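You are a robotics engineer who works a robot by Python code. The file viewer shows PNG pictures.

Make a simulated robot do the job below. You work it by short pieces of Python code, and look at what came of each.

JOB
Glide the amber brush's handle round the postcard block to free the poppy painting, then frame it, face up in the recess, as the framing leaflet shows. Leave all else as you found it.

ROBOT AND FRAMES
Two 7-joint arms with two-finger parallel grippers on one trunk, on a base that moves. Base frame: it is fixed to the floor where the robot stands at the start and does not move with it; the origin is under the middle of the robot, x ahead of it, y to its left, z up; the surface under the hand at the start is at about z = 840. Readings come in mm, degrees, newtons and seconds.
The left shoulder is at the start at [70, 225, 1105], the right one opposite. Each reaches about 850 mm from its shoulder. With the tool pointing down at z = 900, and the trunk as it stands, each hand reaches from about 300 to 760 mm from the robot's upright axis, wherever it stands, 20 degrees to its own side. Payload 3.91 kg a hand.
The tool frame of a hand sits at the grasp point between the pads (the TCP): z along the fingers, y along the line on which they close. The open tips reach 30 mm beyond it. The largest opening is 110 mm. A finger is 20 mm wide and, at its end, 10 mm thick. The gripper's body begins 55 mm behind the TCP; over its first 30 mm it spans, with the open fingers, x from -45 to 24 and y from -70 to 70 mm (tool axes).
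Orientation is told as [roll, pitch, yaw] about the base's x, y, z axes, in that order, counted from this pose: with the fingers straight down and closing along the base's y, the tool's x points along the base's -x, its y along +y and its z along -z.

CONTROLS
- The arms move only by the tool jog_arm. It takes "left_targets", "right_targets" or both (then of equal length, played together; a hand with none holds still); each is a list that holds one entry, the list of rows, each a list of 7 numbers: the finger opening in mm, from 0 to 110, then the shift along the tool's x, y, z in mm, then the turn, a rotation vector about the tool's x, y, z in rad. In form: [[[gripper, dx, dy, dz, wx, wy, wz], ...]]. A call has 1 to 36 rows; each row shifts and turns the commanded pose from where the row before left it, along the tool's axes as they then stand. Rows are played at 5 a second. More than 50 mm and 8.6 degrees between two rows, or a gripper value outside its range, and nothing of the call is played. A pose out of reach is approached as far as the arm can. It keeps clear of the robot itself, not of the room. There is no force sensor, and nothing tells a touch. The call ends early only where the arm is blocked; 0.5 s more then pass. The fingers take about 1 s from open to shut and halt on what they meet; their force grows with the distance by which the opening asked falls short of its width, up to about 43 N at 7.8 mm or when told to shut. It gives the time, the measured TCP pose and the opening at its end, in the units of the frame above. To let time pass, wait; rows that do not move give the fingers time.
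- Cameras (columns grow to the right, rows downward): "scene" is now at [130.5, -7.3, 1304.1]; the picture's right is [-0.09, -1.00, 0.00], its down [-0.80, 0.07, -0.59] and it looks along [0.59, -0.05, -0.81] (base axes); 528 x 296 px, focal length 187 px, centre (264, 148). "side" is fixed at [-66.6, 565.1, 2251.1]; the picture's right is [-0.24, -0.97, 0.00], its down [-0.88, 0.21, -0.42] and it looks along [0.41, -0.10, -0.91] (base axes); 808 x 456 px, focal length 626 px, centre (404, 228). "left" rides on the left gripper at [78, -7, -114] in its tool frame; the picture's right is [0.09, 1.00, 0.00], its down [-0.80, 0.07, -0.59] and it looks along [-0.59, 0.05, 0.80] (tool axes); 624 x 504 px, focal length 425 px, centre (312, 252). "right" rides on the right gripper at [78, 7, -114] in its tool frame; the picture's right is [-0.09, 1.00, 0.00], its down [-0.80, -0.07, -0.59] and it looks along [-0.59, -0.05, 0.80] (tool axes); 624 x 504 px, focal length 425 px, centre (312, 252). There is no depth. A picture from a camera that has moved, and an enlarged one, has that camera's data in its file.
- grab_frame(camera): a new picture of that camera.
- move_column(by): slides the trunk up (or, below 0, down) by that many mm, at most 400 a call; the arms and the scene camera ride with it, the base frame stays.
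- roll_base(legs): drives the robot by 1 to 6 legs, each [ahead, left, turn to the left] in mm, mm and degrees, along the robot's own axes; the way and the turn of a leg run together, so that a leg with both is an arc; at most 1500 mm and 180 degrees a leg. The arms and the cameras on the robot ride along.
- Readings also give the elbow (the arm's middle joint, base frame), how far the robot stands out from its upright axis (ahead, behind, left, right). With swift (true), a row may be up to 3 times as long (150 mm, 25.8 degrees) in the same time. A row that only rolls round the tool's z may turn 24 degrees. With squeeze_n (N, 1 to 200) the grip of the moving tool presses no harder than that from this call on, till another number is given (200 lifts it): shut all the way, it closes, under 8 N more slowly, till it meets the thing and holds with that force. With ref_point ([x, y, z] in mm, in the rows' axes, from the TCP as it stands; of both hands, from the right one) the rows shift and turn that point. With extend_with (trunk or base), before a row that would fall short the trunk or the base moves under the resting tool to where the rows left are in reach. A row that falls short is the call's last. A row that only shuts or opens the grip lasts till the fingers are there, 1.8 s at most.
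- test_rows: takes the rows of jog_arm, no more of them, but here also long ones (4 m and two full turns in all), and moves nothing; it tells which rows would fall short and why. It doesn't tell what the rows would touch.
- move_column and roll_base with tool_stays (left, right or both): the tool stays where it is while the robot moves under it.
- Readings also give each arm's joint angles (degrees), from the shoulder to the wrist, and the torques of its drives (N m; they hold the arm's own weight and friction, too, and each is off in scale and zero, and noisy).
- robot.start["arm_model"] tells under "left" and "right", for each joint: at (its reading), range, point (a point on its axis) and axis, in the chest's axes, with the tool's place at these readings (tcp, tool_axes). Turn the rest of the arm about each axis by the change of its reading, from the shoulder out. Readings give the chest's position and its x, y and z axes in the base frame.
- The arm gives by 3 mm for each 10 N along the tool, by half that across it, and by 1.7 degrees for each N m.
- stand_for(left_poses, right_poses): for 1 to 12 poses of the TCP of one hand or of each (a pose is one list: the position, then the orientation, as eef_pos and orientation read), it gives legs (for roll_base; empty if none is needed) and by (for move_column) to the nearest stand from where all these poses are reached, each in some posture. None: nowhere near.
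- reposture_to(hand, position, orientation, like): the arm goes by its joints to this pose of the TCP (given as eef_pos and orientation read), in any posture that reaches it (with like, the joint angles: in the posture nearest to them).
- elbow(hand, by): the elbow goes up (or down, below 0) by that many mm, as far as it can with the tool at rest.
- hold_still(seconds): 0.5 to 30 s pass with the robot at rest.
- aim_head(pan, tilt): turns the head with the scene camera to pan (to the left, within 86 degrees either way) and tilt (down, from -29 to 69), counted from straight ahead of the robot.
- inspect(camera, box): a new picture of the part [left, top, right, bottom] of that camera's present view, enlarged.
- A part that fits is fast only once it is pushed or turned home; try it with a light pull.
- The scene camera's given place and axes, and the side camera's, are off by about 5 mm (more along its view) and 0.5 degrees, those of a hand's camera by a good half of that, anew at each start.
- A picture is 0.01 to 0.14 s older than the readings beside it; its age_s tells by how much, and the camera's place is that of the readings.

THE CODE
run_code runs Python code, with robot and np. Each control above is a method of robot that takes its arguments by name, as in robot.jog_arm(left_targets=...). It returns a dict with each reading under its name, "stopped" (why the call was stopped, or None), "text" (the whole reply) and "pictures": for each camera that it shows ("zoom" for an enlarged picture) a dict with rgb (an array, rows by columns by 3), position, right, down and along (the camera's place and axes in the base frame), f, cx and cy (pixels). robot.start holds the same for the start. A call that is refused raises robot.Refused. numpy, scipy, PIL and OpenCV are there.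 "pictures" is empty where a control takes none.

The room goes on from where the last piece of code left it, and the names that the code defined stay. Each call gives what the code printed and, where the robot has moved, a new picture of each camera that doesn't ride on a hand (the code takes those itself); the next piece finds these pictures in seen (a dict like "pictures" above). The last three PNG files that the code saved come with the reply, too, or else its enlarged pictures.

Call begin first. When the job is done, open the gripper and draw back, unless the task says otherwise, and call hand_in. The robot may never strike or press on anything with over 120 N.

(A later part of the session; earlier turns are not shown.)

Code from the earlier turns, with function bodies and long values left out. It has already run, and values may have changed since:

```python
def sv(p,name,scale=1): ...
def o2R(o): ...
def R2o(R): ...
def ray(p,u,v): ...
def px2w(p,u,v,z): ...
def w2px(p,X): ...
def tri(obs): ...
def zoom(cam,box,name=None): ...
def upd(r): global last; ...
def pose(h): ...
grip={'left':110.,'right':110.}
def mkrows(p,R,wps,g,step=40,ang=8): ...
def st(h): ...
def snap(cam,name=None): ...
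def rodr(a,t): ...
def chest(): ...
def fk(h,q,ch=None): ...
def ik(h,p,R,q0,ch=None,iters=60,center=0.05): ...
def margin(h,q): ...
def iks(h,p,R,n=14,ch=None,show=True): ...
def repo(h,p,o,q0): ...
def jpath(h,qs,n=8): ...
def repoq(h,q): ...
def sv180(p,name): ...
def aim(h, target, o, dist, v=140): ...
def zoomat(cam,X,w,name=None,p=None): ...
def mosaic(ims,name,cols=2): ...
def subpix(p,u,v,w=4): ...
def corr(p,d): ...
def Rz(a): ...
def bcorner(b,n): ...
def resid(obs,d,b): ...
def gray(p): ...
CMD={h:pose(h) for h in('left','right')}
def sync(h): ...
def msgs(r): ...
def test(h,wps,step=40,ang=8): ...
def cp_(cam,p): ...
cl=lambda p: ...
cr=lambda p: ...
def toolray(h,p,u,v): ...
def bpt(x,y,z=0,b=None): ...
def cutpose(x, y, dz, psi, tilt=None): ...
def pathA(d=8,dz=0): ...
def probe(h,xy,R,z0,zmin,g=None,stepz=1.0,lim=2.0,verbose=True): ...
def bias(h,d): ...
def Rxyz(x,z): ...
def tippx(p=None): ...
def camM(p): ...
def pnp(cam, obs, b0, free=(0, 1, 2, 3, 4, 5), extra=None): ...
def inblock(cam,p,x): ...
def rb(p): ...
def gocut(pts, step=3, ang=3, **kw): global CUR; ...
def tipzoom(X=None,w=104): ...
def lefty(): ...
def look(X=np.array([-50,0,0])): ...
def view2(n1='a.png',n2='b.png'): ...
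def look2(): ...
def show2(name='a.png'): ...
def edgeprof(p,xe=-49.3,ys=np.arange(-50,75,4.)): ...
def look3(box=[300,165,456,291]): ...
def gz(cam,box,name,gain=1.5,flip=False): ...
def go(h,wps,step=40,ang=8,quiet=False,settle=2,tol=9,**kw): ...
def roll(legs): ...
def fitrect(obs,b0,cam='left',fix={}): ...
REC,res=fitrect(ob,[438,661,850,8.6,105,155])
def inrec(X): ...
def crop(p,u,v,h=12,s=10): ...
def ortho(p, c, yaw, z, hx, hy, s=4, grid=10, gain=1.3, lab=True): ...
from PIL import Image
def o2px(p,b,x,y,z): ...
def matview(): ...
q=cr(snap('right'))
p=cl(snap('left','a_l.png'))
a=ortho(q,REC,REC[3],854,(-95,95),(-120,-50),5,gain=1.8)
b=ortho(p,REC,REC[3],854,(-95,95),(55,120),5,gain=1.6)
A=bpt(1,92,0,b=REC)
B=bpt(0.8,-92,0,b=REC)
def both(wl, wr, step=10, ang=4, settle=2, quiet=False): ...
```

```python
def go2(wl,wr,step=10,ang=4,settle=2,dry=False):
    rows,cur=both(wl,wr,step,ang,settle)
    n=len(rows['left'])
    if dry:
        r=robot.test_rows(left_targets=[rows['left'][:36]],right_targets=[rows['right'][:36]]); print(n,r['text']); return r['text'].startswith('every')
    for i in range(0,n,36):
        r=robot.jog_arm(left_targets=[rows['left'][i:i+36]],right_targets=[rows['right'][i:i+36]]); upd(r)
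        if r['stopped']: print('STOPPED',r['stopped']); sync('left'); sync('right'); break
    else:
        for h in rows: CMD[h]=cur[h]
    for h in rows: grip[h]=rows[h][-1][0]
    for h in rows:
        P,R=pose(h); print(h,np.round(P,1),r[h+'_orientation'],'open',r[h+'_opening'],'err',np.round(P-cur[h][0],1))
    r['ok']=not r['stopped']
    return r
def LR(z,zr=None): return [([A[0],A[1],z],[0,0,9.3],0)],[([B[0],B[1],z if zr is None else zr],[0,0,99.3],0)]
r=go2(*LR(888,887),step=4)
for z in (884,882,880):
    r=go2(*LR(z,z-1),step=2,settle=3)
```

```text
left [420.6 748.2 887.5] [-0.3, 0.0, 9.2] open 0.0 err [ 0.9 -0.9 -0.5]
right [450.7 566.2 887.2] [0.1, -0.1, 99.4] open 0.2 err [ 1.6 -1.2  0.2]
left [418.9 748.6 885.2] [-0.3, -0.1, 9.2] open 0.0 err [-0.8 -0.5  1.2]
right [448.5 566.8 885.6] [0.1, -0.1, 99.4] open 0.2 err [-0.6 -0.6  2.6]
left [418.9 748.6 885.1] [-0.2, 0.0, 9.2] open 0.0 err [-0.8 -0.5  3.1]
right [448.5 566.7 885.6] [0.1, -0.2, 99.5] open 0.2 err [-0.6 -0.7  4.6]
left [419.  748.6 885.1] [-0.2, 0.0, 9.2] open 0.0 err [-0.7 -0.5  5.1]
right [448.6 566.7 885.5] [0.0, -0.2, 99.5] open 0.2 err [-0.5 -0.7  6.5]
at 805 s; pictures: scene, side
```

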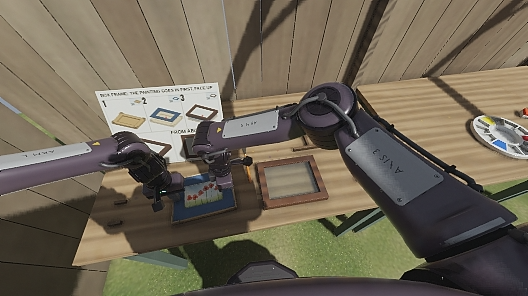

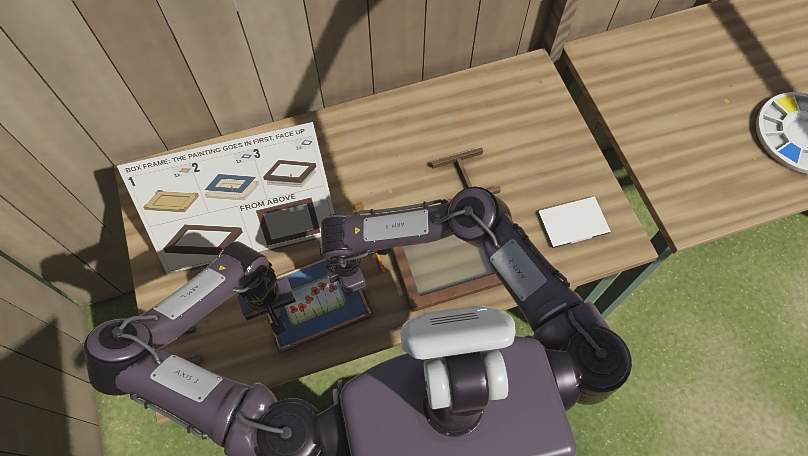

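```python
r=go2(*LR(890),step=4,settle=1)
r=go2(*LR(940),step=15,settle=1)
w=[([445,470,960],[0,-25,99.3],110,25),([455,500,905],[0,-45,99.3],110,15)]
if test('right',w): r=go('right',w)
q=cr(snap('right','a_r.png')); print(np.round(q['position'],1))
for sx in (-1,1):
    u,v=w2px(q,bpt(sx*72,-108,0,b=REC)); print(u,v)
    gz('right',[int(u-55),int(v-40),int(u+55),int(v+40)],'a_z%d.png'%(sx+1),1.8,True)
```

```text
left [419.6 749.5 890.7] [-0.3, -0.1, 9.2] open 0.0 err [-0.1  0.4  0.7]
right [448.7 566.5 891.6] [0.1, -0.1, 99.4] open 0.2 err [-0.4 -0.9  1.6]
left [421.6 748.  940.1] [-0.3, 0.0, 9.2] open 0.0 err [ 1.9 -1.1  0.1]
right [448.8 565.3 941.4] [0.1, -0.1, 99.4] open 0.2 err [-0.3 -2.1  1.4]
every row is in reach
right t 810.4 pos [455.6, 499.0, 905.8] ori [0.2, -44.8, 99.5] open 109.6 q [75.8, 28.9, -111.3, 86.6, -27.6, 19.4, 50.2] stopped None
   err [ 0.6 -1.   0.8] [-0.22  0.11  0.34] OK
[467.2 368.9 932.7]
457.4987556543596 132.37662979294174
143.35125128542234 155.91679138645293
at 810 s; pictures: scene, side, a_r.png, a_z0.png, a_z2.png
```

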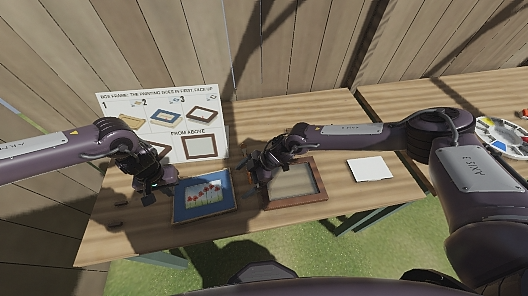

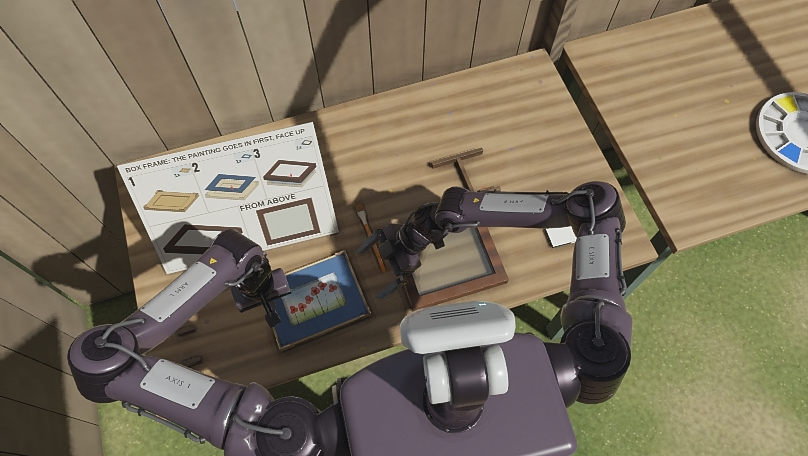

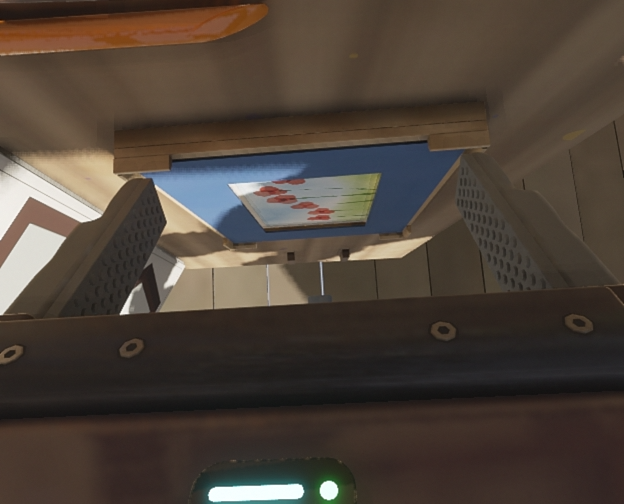

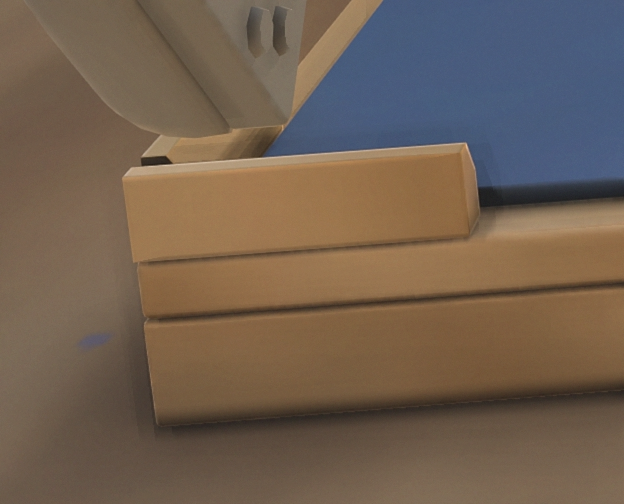

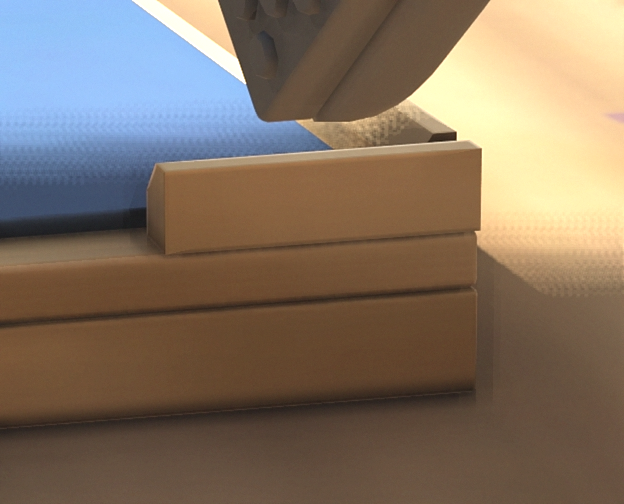

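```python
w=[([450,470,960],[0,-20,99],110,20),([455,240,1010],[0,0,94],110,30)]
VF=[]
if test('right',w):
    r=go('right',w); VF.append(cr(snap('right','f1.png')))
w=[([395,325,1010],[0,0,4],110,30)]
if test('right',w):
    r=go('right',w); VF.append(cr(snap('right','f2.png')))
    FRM=np.array([453,328,866,4,184,234,0.])
    Image.fromarray(ortho(VF[1],FRM,FRM[3],866,(-105,105),(-130,130),4)).save('o1.png')
```

```text
every row is in reach
right t 814.0 pos [455.8, 240.5, 1009.8] ori [0.2, -0.3, 94.3] open 109.6 q [109.4, 46.9, -122.3, 108.4, -68.7, 7.1, 54.6] stopped None
   err [ 0.8  0.5 -0.2] [0.28 0.22 0.3 ] OK
every row is in reach
right t 817.1 pos [396.1, 325.6, 1011.1] ori [-0.1, 0.3, 4.0] open 109.6 q [103.9, 39.1, -113.2, 118.8, -72.5, 2.7, 163.7] stopped None
   err [1.1 0.6 1.1] [-0.12  0.29  0.  ] OK
at 817 s; pictures: scene, side, f1.png, f2.png, o1.png
```

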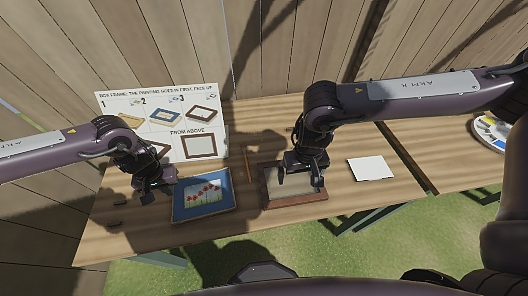

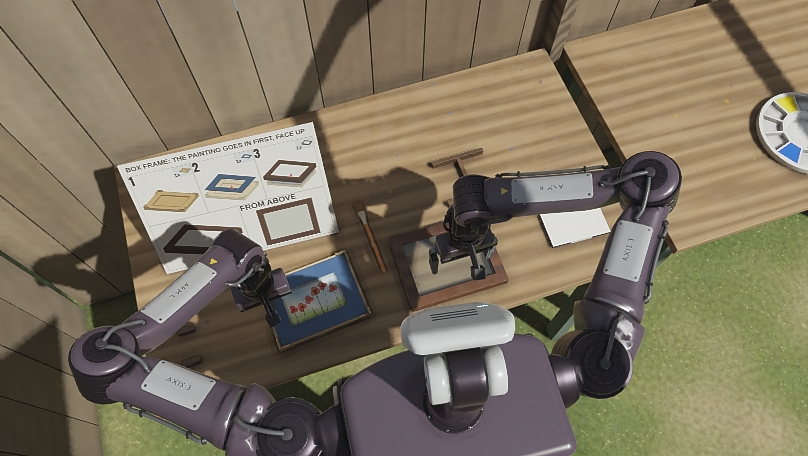

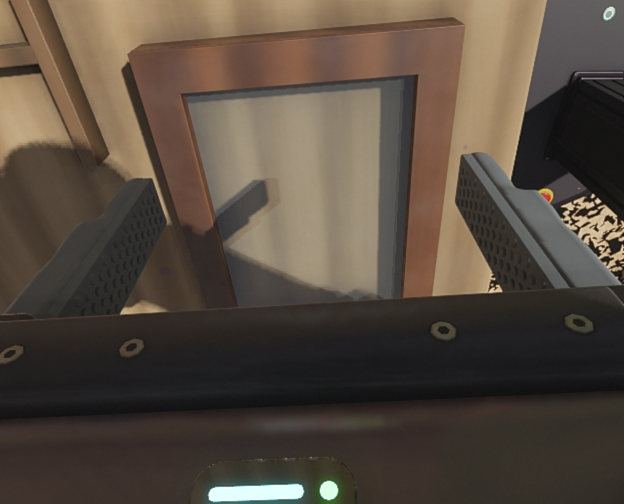

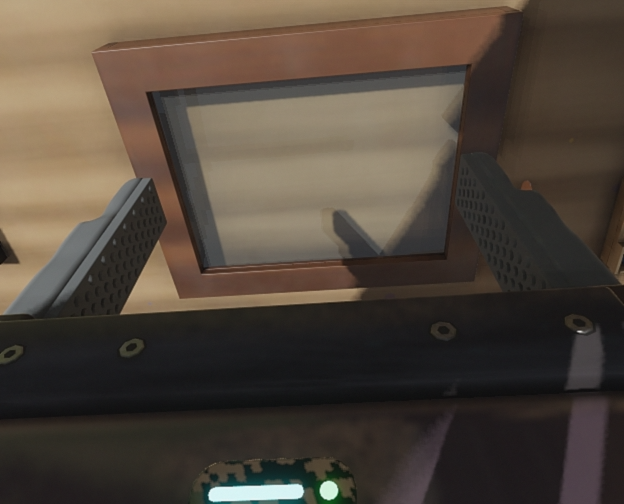

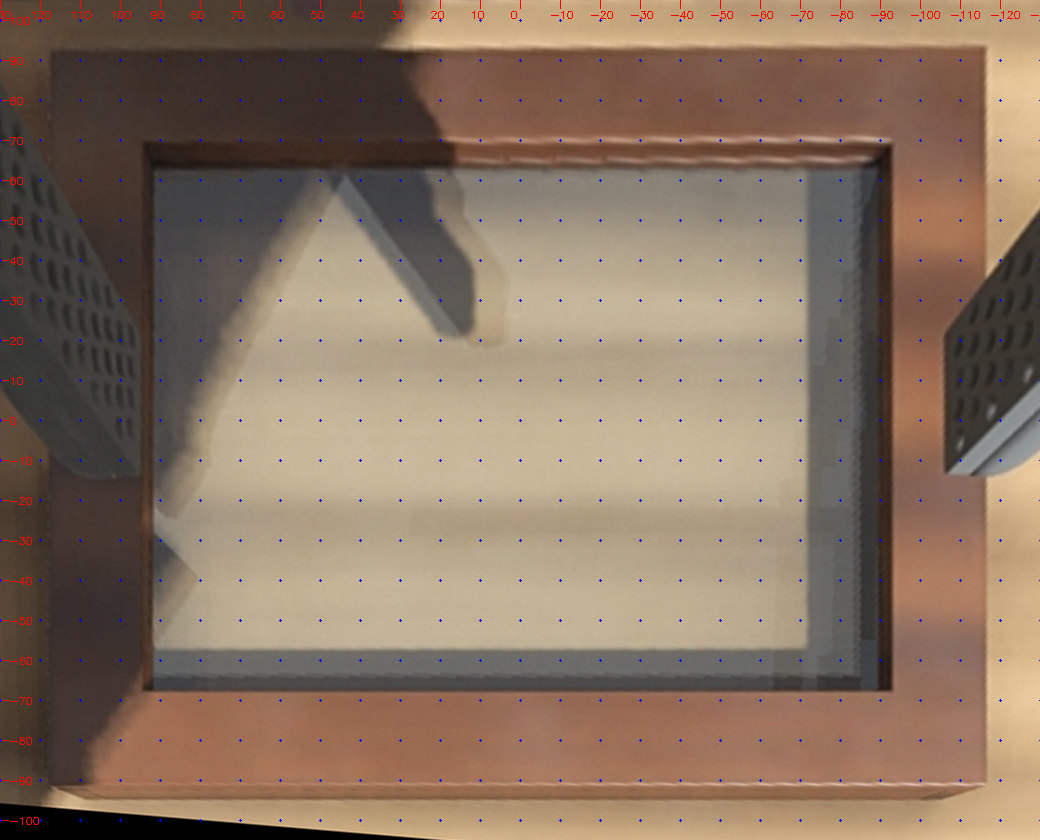

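```python
print([j['range'] for j in robot.start['arm_model']['left']['joints']] if 'joints' in robot.start['arm_model']['left'] else robot.start['arm_model']['left'])
f1,f2=VF
obs=[(f2,n,*o2px(f2,FRM,x,y,866)) for n,x,y in (('NL',-67.5,94.3),('NR',-67.5,-93),('FL',69.6,94.2),('FR',70.0,-93))]+[(f1,'FR',181.5,94),(f1,'NR',419,74.5)]
b,res=fitrect(obs,[453,328,866,4,137,187],'right'); print(b,res.round(1).tolist())
b,res=fitrect(obs,[453,328,866,4,137,187],'right',fix={2:866}); print(b,res.round(1).tolist())
Image.fromarray(ortho(f1,FRM,FRM[3],866,(-105,105),(-130,80),4)).save('o1.png')
```

```text
{'at': [144.86, 23.21, -124.94, 90.37, -83.75, 48.54, 143.96], 'range': [[-66.0, 170.0], [-23.0, 147.0], [-147.0, 147.0], [2.0, 144.0], [-84.0, 84.0], [-115.0, 115.0], [-172.0, 172.0]], 'point': [[65.8, 155.3, 0.4], [65.8, 225.3, 0.4], [113.1, 260.8, 68.2], [236.7, 328.5, 225.2], [432.9, 120.9, 221.0], [478.7, 153.9, 171.7], [479.0, 153.9, 116.7]], 'axis': [[0.0, -1.0, 0.0003], [-0.82, 0.0001, 0.5724], [-0.5261, -0.3944, -0.7535], [0.5429, 0.5262, -0.6545], [-0.5302, -0.3895, -0.7531], [-0.5882, 0.8087, -0.0042], [-0.0069, 0.0002, 1.0]], 'slides': [False, False, False, False, False, False, False], 'tcp': [480.0, 153.9, -18.3], 'tool_axes': [[-1.0, 0.0002, -0.0069], [0.0002, 1.0, -0.0002], [0.0069, -0.0002, -1.0]]}
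[453.7  329.81 865.15   4.05 134.75 185.84   0.  ] [[0.0, -0.8], [-1.5, -1.8], [-0.1, -0.1], [-2.3, -1.8], [-1.8, 1.2], [-3.1, 2.3]]
[453.43 329.68 866.     4.09 134.38 185.56   0.  ] [[-0.0, -0.7], [-1.9, -1.6], [-0.0, -0.0], [-2.5, -1.6], [-1.6, 1.5], [-2.9, 2.5]]
at 817 s; pictures: o1.png
```

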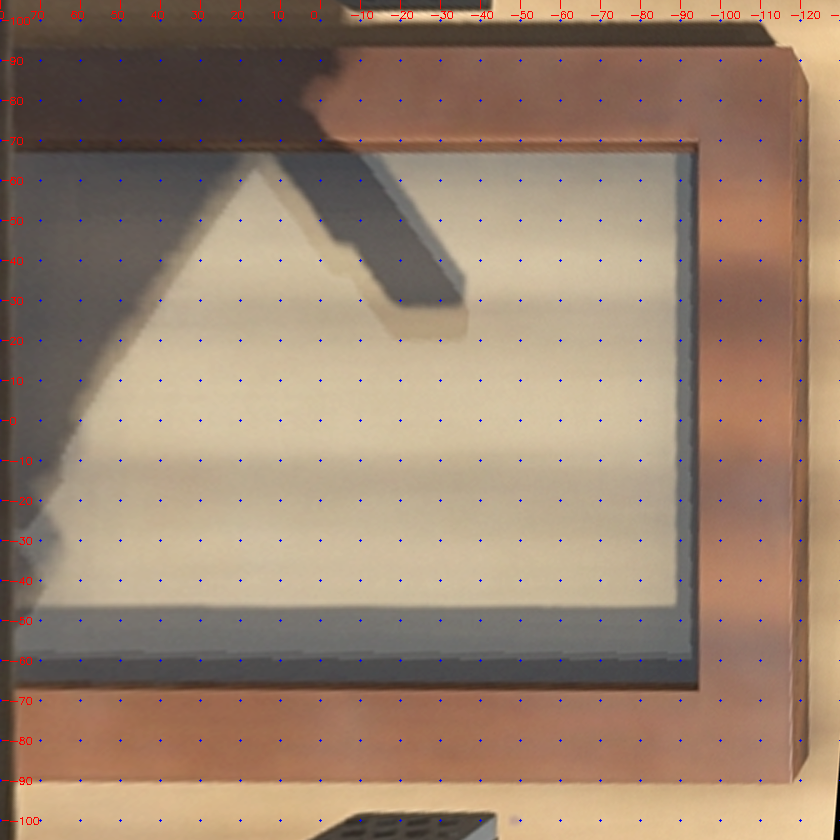

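```python
FRM=np.array([454.2,327.9,866,4.0,184.3,234.1,0.])
GL=bpt(0,105.3,0,b=FRM); GR=bpt(0,-105.3,0,b=FRM); print(GL,GR)
w=[([440,250,1000],[0,0,94],50,30),([GR[0],GR[1],980],[0,0,184],50,30),([GR[0],GR[1],915],[0,0,184],50,15)]
if test('right',w): r=go('right',w)
w=[([430,650,975],[0,0,6],50,30),([GL[0],GL[1],975],[0,0,4],50,30),([GL[0],GL[1],915],[0,0,4],50,15)]
print(test('left',w))
```

```text
[446.85 432.94 866.  ] [461.55 222.86 866.  ]
every row is in reach
right t 823.5 pos [461.1, 222.4, 914.8] ori [0.0, -0.2, -176.0] open 50.3 q [98.3, 44.7, -126.8, 99.8, -58.6, 0.7, -40.6] stopped None
   err [-0.45 -0.46 -0.2 ] [-0.01  0.2   0.  ] OK
every row is in reach
True
at 824 s; pictures: scene, side
```

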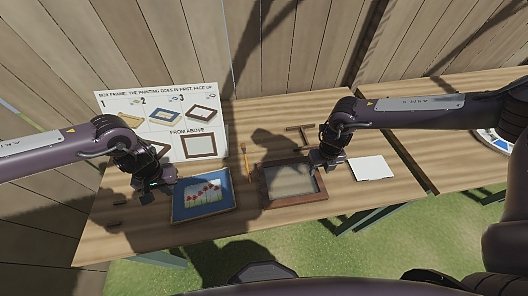

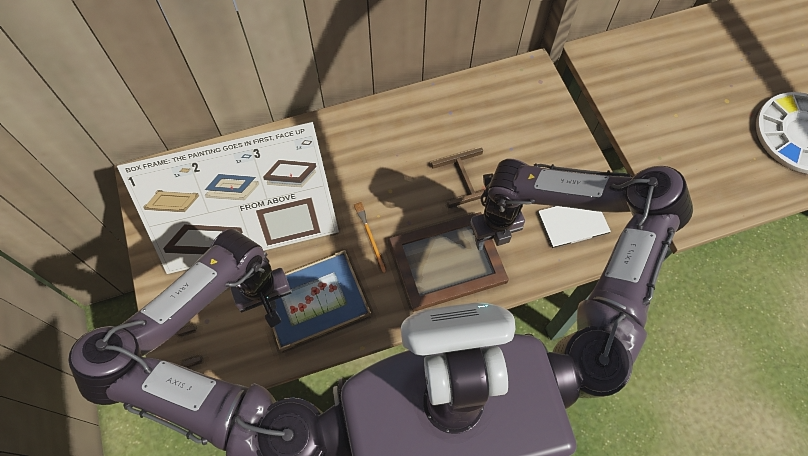

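```python
r=go('left',w)
def grips(c,yaw,z,g,step=10,dl=(0,0,0),dr=(0,0,0)):
    a=np.radians(yaw); e=np.array([-np.sin(a),np.cos(a),0]); C=np.array([c[0],c[1],z])
    return (C+105.3*e+np.array(dl),[0,0,yaw],g,step),(C-105.3*e+np.array(dr),[0,0,yaw+180],g,step)
def path(L): 
    x=[grips(*a) for a in L]; return [a for a,b in x],[b for a,b in x]
BC=np.array([434.4,658.2])
print(go2(*path([(FRM,4,891,50,45),(FRM,4,940,50,45),(BC,9.26,940,50,45),(BC,9.26,885,50,45)]),dry=True,settle=0))
p=cl(snap('left','a_l.png')); q=cr(snap('right','a_r.png'))
Image.fromarray(np.hstack([ortho(p,FRM,4,866,(-60,70),(60,150),5),ortho(q,FRM,4,866,(-60,70),(-150,-60),5)])).save('o1.png')
```

```text
left t 827.8 pos [446.6, 434.6, 915.8] ori [0.1, 0.0, 4.3] open 50.5 q [81.9, 4.9, -105.1, 79.9, -73.0, -5.4, 169.7] stopped None
   err [-0.25  1.66  0.8 ] [0.1  0.01 0.3 ] OK
13 every row is in reach
True
at 828 s; pictures: scene, side, a_l.png, a_r.png, o1.png
```

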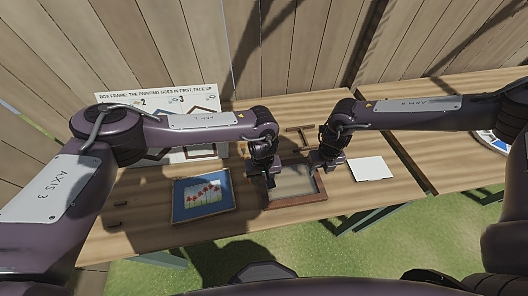

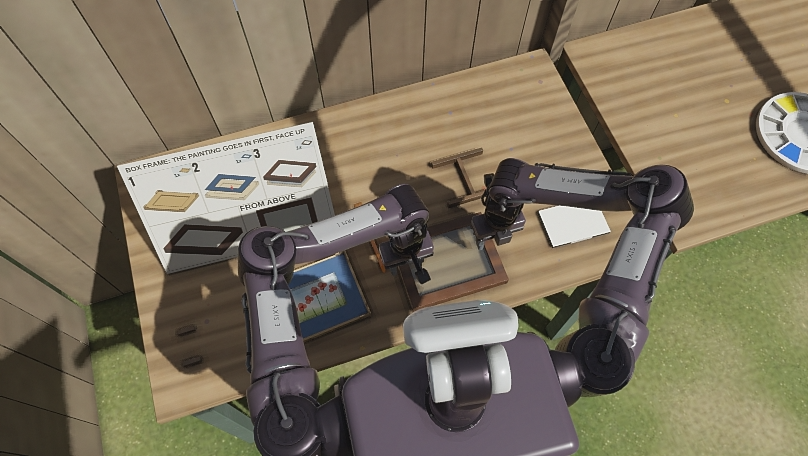

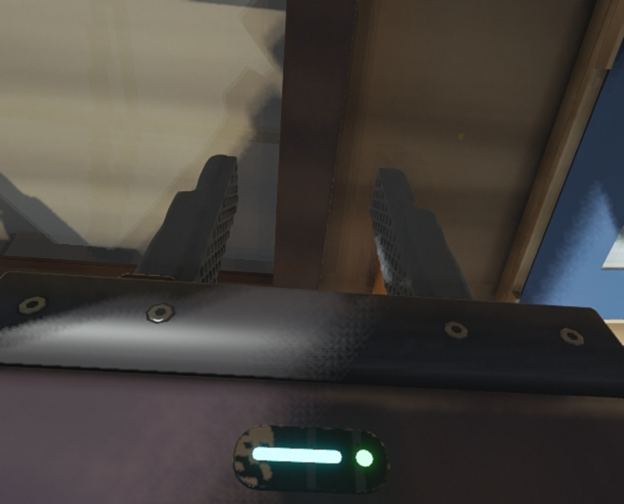

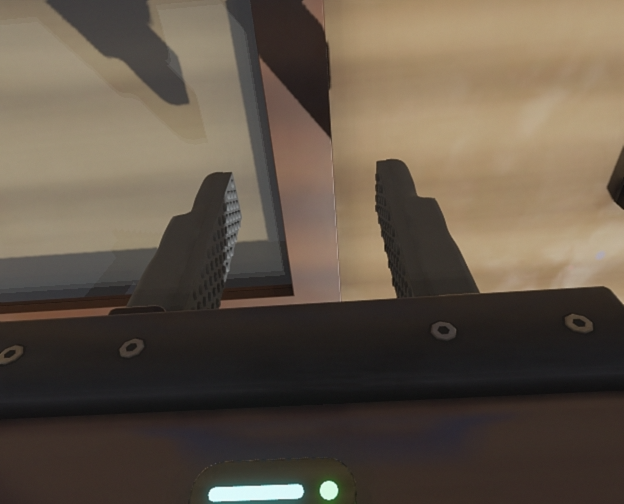

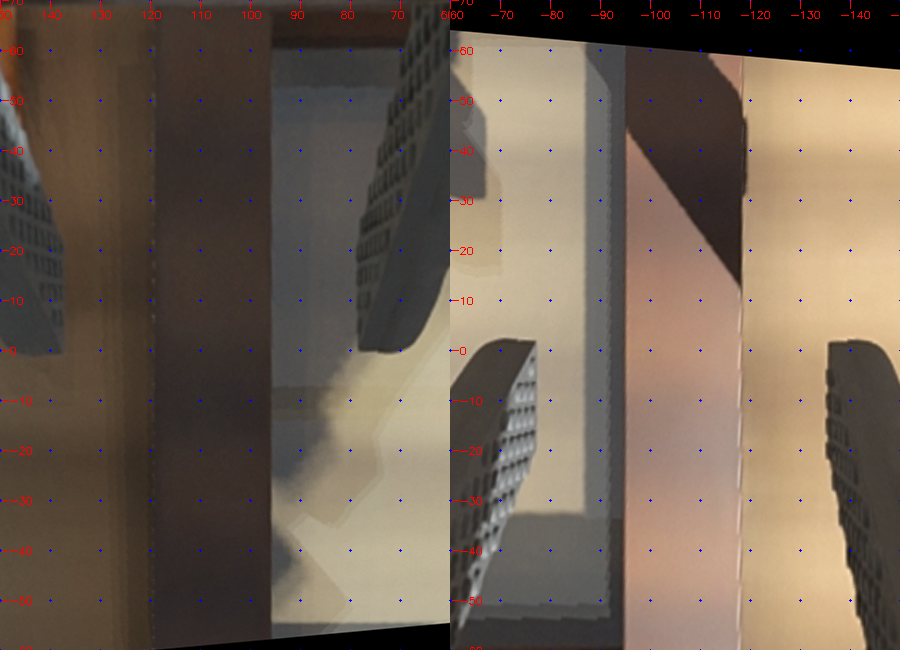

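```python
r=go2(*path([(FRM,4,896,50,6),(FRM,4,891.5,50,2)]),settle=3)
r=go2(*path([(FRM,4,891.0,32,2)]),settle=3)
p=cl(snap('left')); q=cr(snap('right'))
z1=robot.inspect(camera='left',box=[220,120,400,265])['pictures']['zoom']['rgb']; z2=robot.inspect(camera='right',box=[220,120,400,265])['pictures']['zoom']['rgb']
mosaic([np.clip(z1*1.8,0,255).astype(np.uint8),z2],'o1.png',2)
```

```text
left [448.  432.4 891.3] [0.1, 0.0, 4.3] open 50.5 err [ 1.1 -0.5 -0.2]
right [462.4 222.6 891.9] [-0.1, -0.2, -176.0] open 50.3 err [ 0.9 -0.3  0.4]
left [447.7 433.4 892.3] [0.1, 0.1, 3.8] open 31.3 err [0.8 0.5 1.3]
right [462.7 222.5 891. ] [-0.1, -0.2, -175.5] open 32.3 err [ 1.2 -0.4  0. ]
at 832 s; pictures: scene, side, o1.png
```

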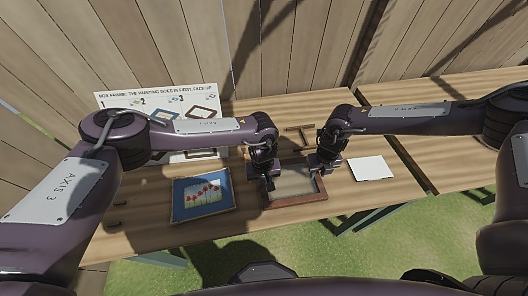

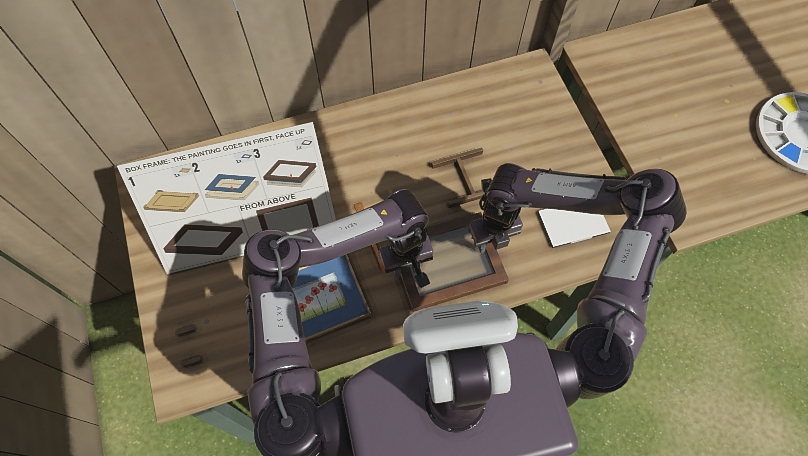

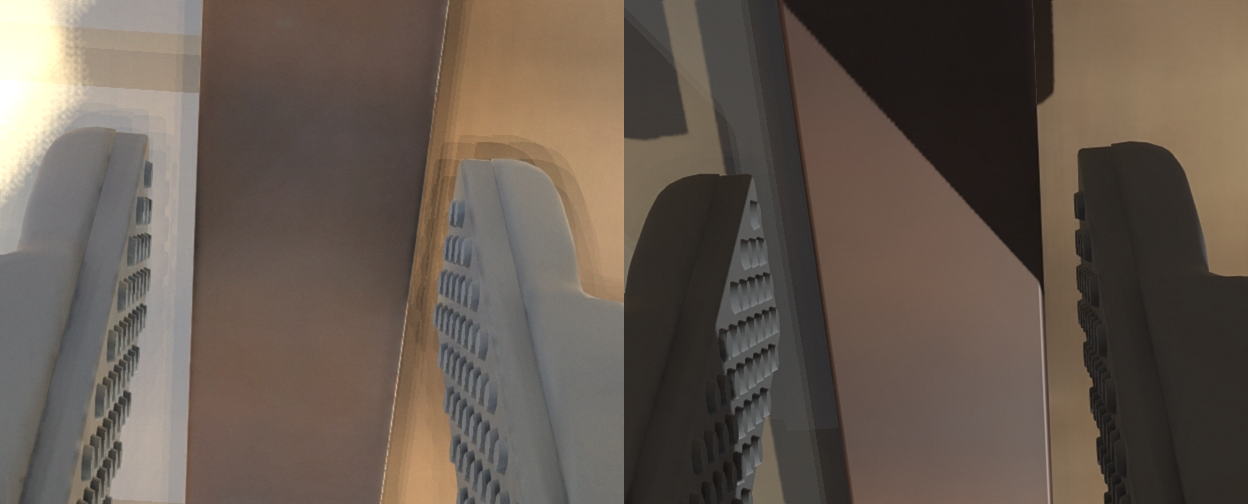

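```python
def grips(c,yaw,z,g,step=10,dl=(0,0,0),dr=(0,0,0)):
    a=np.radians(yaw); e=np.array([-np.sin(a),np.cos(a),0]); C=np.array([c[0],c[1],z])
    return (C+105.7*e+np.array(dl),[0,0,yaw],g,step),(C-105.7*e+np.array(dr),[0,0,yaw+180],g,step)
r=go2(*path([(FRM,4,890,32,2)]),settle=2)
r=go2(*path([(FRM,4,890,12,2)]),settle=7)
pg=cl(snap('left')); qg=cr(snap('right')); ZG=(pose('left')[0][2],pose('right')[0][2])
r=go2(*path([(FRM,4,902,12,2)]),settle=3)
p=cl(snap('left','a_l.png')); q=cr(snap('right','a_r.png'))
zoom('scene',[245,145,345,220],'a_c.png')
```

```text
left [448.6 432.5 891.6] [0.1, 0.1, 3.8] open 31.3 err [ 1.8 -0.8  1.6]
right [462.1 221.7 890.2] [-0.1, -0.2, -175.5] open 32.3 err [ 0.5 -0.8  0.2]
left [447.8 432.8 891.2] [0.3, -0.5, 3.8] open 23.3 err [ 1.  -0.5  1.2]
right [462.3 221.7 890.3] [-0.1, -0.2, -175.6] open 23.4 err [ 0.7 -0.8  0.3]
left [447.7 434.  902.6] [0.1, -0.3, 3.7] open 23.3 err [0.9 0.7 0.6]
right [461.7 222.4 900.7] [0.0, -0.2, -175.6] open 23.4 err [ 0.1 -0.1 -1.3]
at 837 s; pictures: scene, side, a_l.png, a_r.png, a_c.png
```

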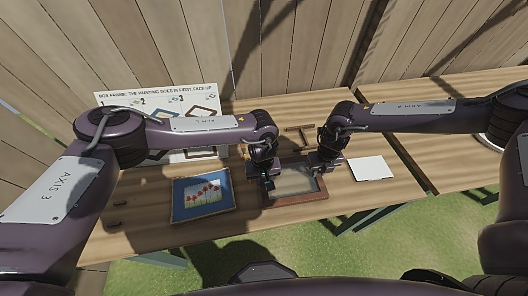

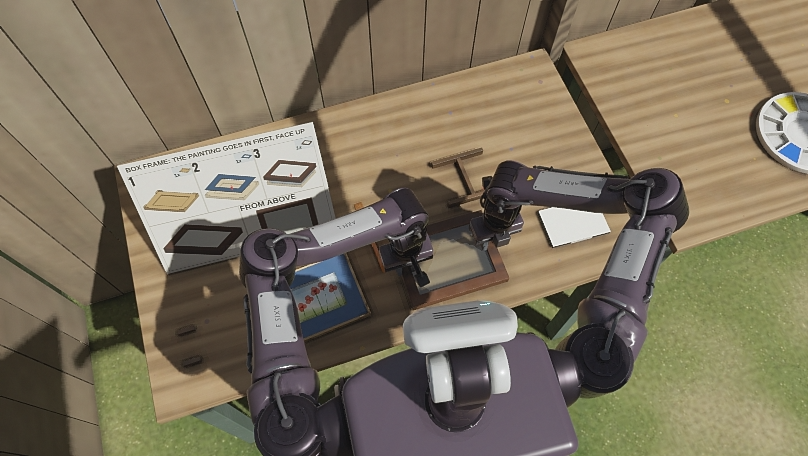

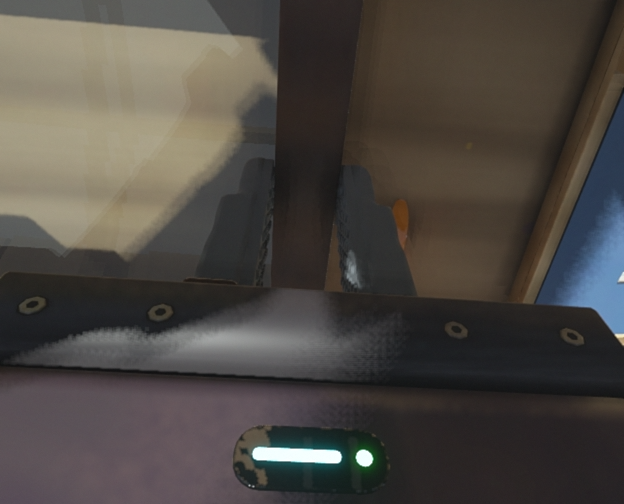

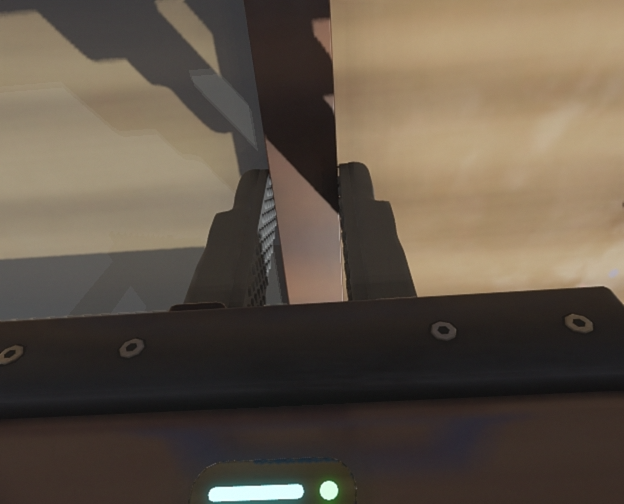

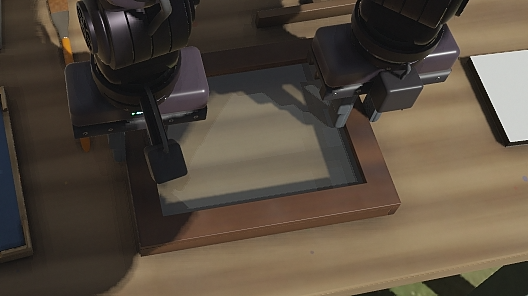

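```python
def edges(p,v):
    row=p['rgb'][v-3:v+4,230:380].astype(float).mean(0); g=np.abs(np.diff(row,axis=0)).sum(1)
    i=np.argsort(-g)[:6]; return sorted((230+i).tolist())
def chk(tag=''):
    p=cl(snap('left')); q=cr(snap('right')); print(tag,edges(p,60),edges(q,60)); return p,q
print(edges(pg,60),edges(qg,60))
r=go2(*path([(FRM,4,932,12,5)]),settle=2); p,q=chk('up')
MID=(FRM[:2]+BC)/2
r=go2(*path([(FRM[:2]*.97+BC*.03,4.15,932,12,4),(MID,6.6,932,12,10)]),settle=2); p,q=chk('mid')
mosaic([pg['rgb'][:290,150:470],p['rgb'][:290,150:470],qg['rgb'][:290,150:470],q['rgb'][:290,150:470]],'o1.png',4)
```

```text
[257, 258, 259, 260, 277, 278] [251, 252, 329, 330, 331, 332]
left [446.7 432.8 931.8] [0.1, -0.3, 3.6] open 23.3 err [-0.1 -0.5 -0.2]
right [461.5 221.9 931.9] [0.1, -0.2, -176.0] open 23.4 err [-0.1 -0.6 -0.1]
up [275, 277, 278, 353, 354, 355] [251, 252, 329, 330, 331, 332]
left [432.7 598.6 932.5] [-0.1, -0.2, 6.3] open 23.3 err [0.5 0.6 0.5]
right [456.5 386.8 931.9] [0.0, -0.3, -173.6] open 23.4 err [ 0.1 -1.3 -0.1]
mid [276, 277, 278, 354, 355, 356] [250, 251, 329, 330, 331, 332]
at 843 s; pictures: scene, side, o1.png
```

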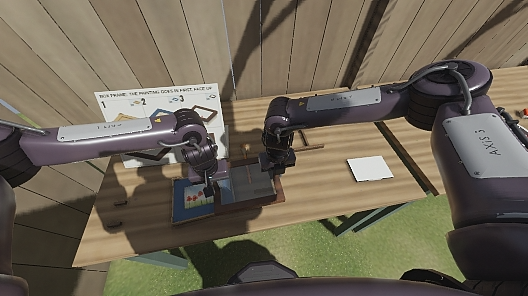

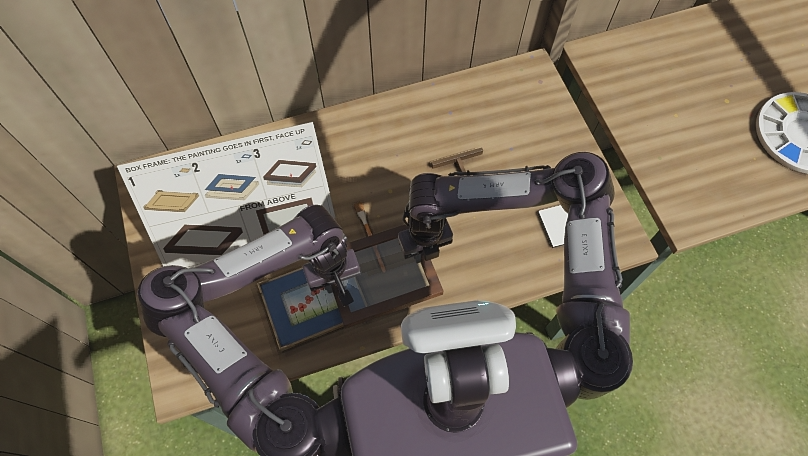

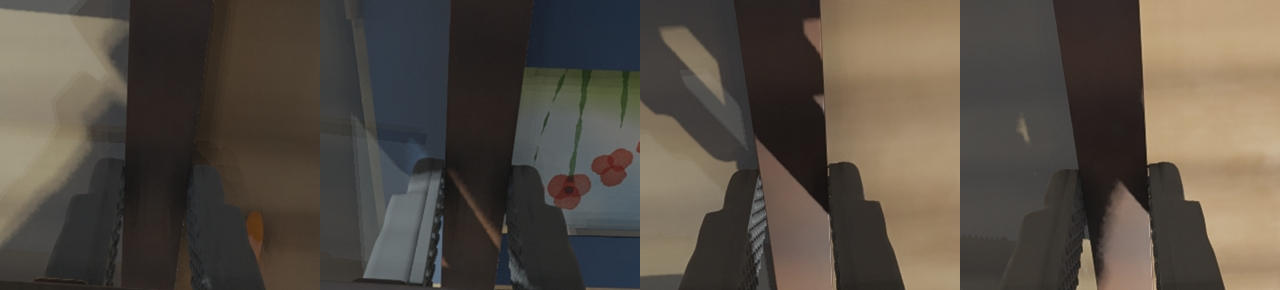

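```python
BC=np.array([435.0,657.7])
r=go2(*path([(BC,9.26,932,12,10)]),settle=1)
r=go2(*path([(BC,9.26,919,12,4)]),settle=3); p,q=chk('over')
sv(p['rgb'],'a_l.png') if False else Image.fromarray(np.hstack([np.clip(p['rgb'][:310]*1.5,0,255).astype(np.uint8),np.clip(q['rgb'][:310]*1.5,0,255).astype(np.uint8)])).save('o1.png')
zoom('side',[245,225,395,365],'a_s.png'); zoom('scene',[155,150,255,235],'a_c.png')
```

```text
left [418.2 764.6 931.5] [-0.6, -0.4, 9.2] open 23.3 err [ 0.2  2.6 -0.5]
right [453.2 554.5 934.7] [0.3, 0.0, -170.5] open 23.4 err [1.2 1.1 2.7]
left [418.1 763.9 918.5] [-0.5, -0.2, 9.1] open 23.3 err [ 0.1  1.9 -0.5]
right [452.7 553.9 919.2] [0.0, 0.0, -170.9] open 23.4 err [0.7 0.5 0.2]
over [276, 277, 278, 279, 354, 355] [230, 231, 251, 252, 331, 332]
at 849 s; pictures: scene, side, o1.png, a_s.png, a_c.png
```

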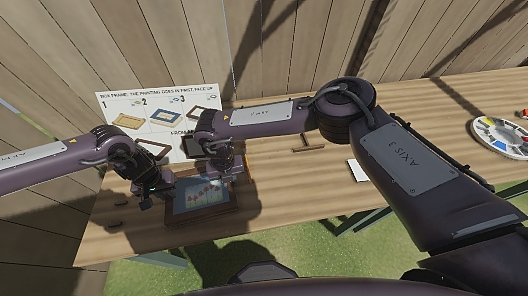

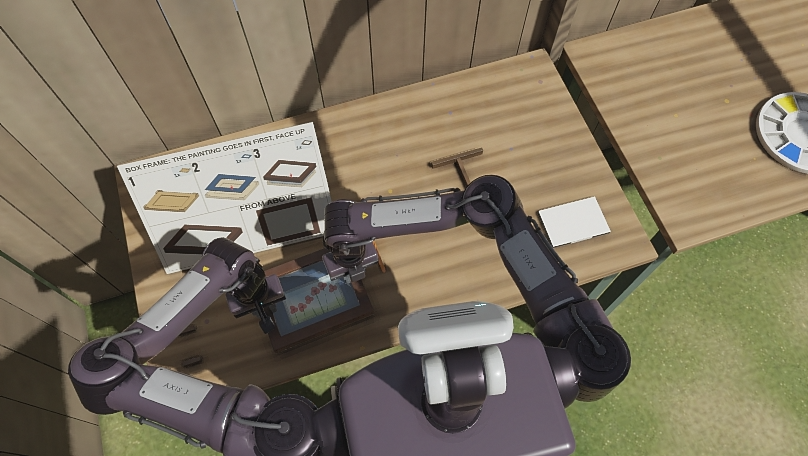

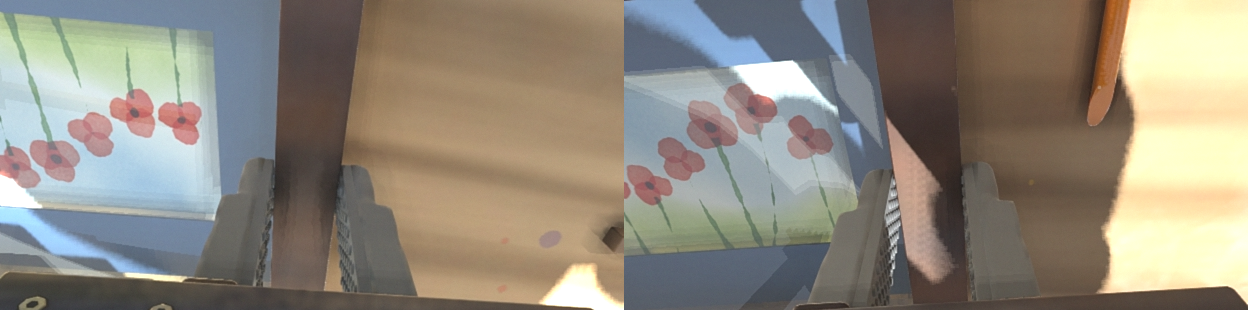

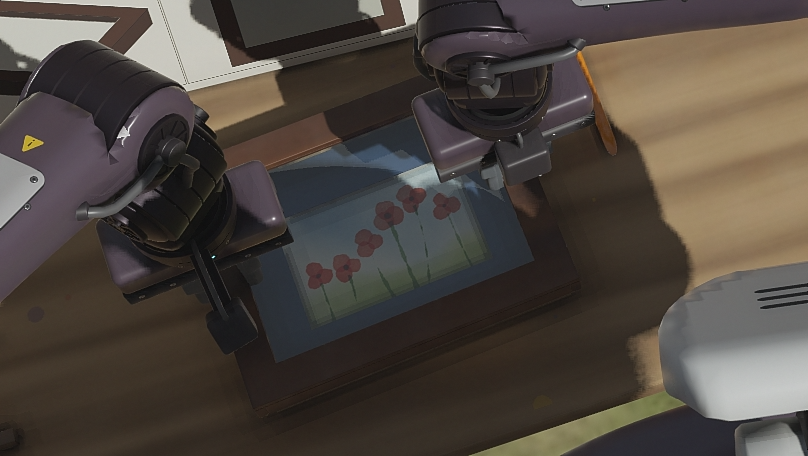

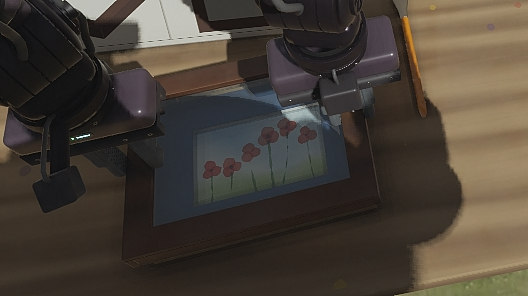

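```python
def repose(p,h,P2,o2):
    P,R=pose(h); R2=o2R(o2); T=R2@R.T; d=dict(p)
    d['position']=np.array(P2)+T@(np.array(p['position'])-P)
    for k in ('right','down','along'): d[k]=T@np.array(p[k])
    return d
def inb(X,b):
    d=np.array(X)[:2]-b[:2]; a=np.radians(b[3]); return np.round([d[0]*np.cos(a)+d[1]*np.sin(a),-d[0]*np.sin(a)+d[1]*np.cos(a)],1)
hl=repose(p,'left',[446.6,434.6,915.8],[0.1,0,4.3]); hr=repose(q,'right',[461.1,222.4,914.8],[0,-0.2,-176])
print('frame far edge (left cam)',inb(px2w(hl,274,285,866),FRM),inb(px2w(hl,274,273,857.4),FRM),'near edge (right cam)',inb(px2w(hr,293,295,866),FRM))
print('grip tcp',inb([447.8,432.8],FRM),inb([462.3,221.7],FRM))
print('tcp now',inrec(pose('left')[0]),inrec(pose('right')[0]))
zf=(pose('left')[0][2]-25.2,pose('right')[0][2]-24.3)
def fview(p,q):
    zf=(pose('left')[0][2]-25.2,pose('right')[0][2]-24.3)
    Image.fromarray(np.hstack([ortho(p,REC,REC[3],zf[0],(-60,60),(85,125),5,gain=2),ortho(p,REC,REC[3],855.3,(-60,60),(20,90),5,gain=1.7),ortho(q,REC,REC[3],855.3,(-60,60),(-90,-20),5,gain=1.7),ortho(q,REC,REC[3],zf[1],(-60,60),(-125,-85),5,gain=2)])).save('o1.png')
fview(p,q)
```

```text
frame far edge (left cam) [70.1 98.6] [69.2 98. ] near edge (right cam) [-68.8 -92. ]
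grip tcp [  0.9 105.1] [   0.7 -106.5]
tcp now [  1.8 106.9] [   2.1 -105.9]
at 849 s; pictures: o1.png
```

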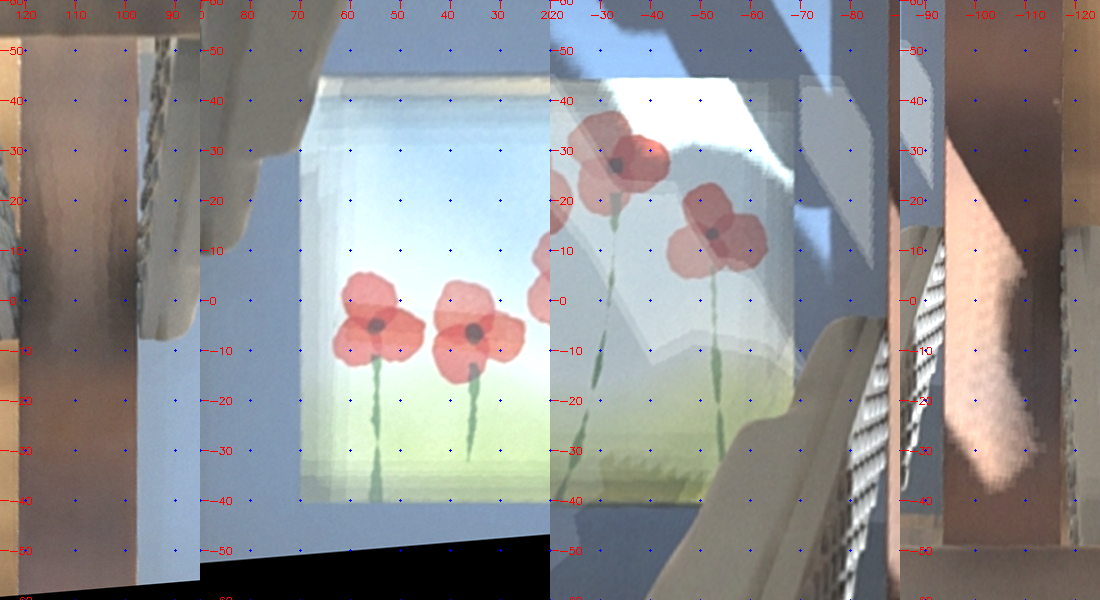

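```python
BC=np.array([435.7,656.5])
r=go2(*path([(BC,9.26,914,12,2)]),settle=3); p,q=chk()
fview(p,q); print('tcp now',inrec(pose('left')[0]),inrec(pose('right')[0]))
```

```text
left [418.7 762.6 913.8] [-0.3, -0.3, 9.1] open 23.3 err [ 0.   1.8 -0.2]
right [452.5 554.8 913.2] [-0.1, -0.2, -170.7] open 23.4 err [-0.2  2.6 -0.8]
 [276, 277, 278, 354, 355, 358] [230, 231, 251, 252, 331, 332]
tcp now [  2.2 105.5] [   2.1 -105. ]
at 850 s; pictures: scene, side, o1.png
```

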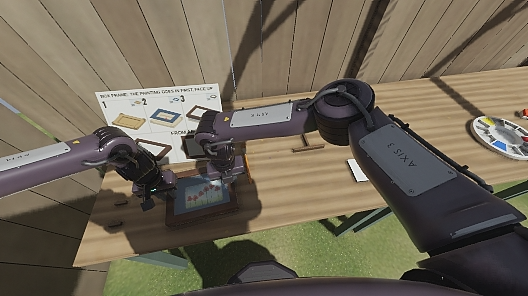

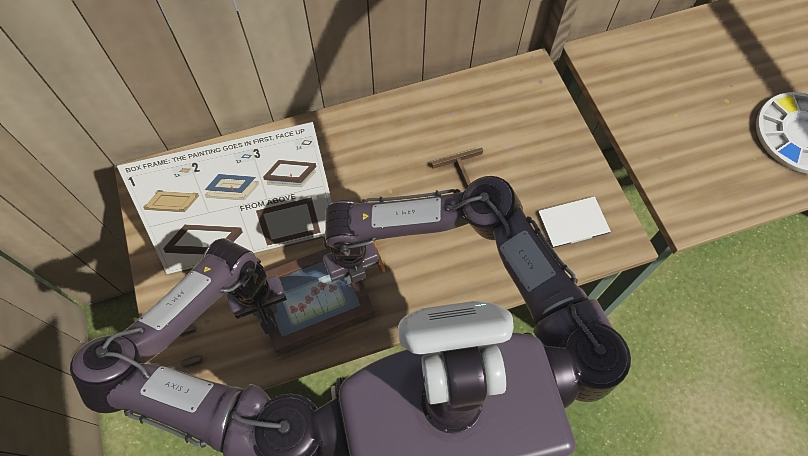

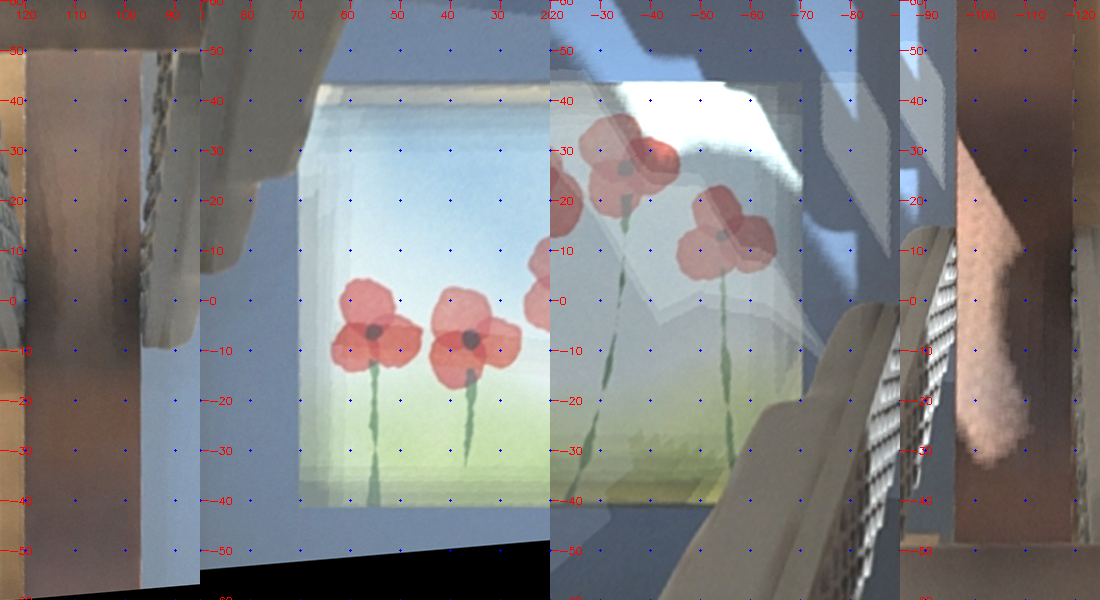

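```python
BC=np.array([436.0,656.2])
for z in (910,907,904,901,898,895,892):
    r=go2(*path([(BC,9.26,z,12,1.5)]),settle=2)
    e=(pose('left')[0][2]-z,pose('right')[0][2]-z)
    if max(e)>2.5 or not r['ok']: break
p,q=chk(); fview(p,q)
zoom('scene',[155,150,255,235],'a_c.png')
```

```text
left [419.2 760.7 909.3] [-0.5, -0.2, 9.2] open 23.3 err [ 0.2  0.2 -0.7]
right [454.1 551.7 910.6] [-0.1, 0.0, -170.7] open 23.4 err [ 1.1 -0.2  0.6]
left [419.6 761.1 908.4] [-0.1, 0.1, 9.2] open 23.3 err [0.6 0.6 1.4]
right [453.  551.6 907.3] [-0.3, -0.3, -170.6] open 23.4 err [-0.  -0.3  0.3]
left [418.5 760.1 903.9] [-0.2, -0.1, 9.2] open 23.3 err [-0.5 -0.4 -0.1]
right [453.9 551.  904.9] [-0.2, 0.0, -170.7] open 23.4 err [ 0.9 -0.9  0.9]
left [419.2 760.7 901.4] [-0.1, 0.0, 9.2] open 23.3 err [0.2 0.2 0.4]
right [454.  552.1 901.8] [-0.3, 0.0, -170.7] open 23.4 err [1.  0.2 0.8]
left [418.9 759.7 897.6] [-0.2, -0.1, 9.0] open 23.3 err [-0.1 -0.8 -0.4]
right [452.8 551.7 897.7] [-0.2, -0.1, -170.9] open 23.4 err [-0.2 -0.2 -0.3]
left [418.9 759.  893.8] [-0.2, -0.1, 9.0] open 23.3 err [-0.1 -1.5 -1.2]
right [452.3 551.8 894.2] [-0.2, -0.1, -170.9] open 23.4 err [-0.7 -0.1 -0.8]
left [419.8 760.3 892.9] [0.0, -0.2, 9.0] open 23.3 err [ 0.8 -0.2  0.9]
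right [452.6 551.3 891.7] [-0.4, 0.0, -170.9] open 23.4 err [-0.4 -0.6 -0.3]
 [277, 278, 279, 354, 355, 358] [230, 231, 232, 251, 252, 332]
at 857 s; pictures: scene, side, o1.png, a_c.png
```

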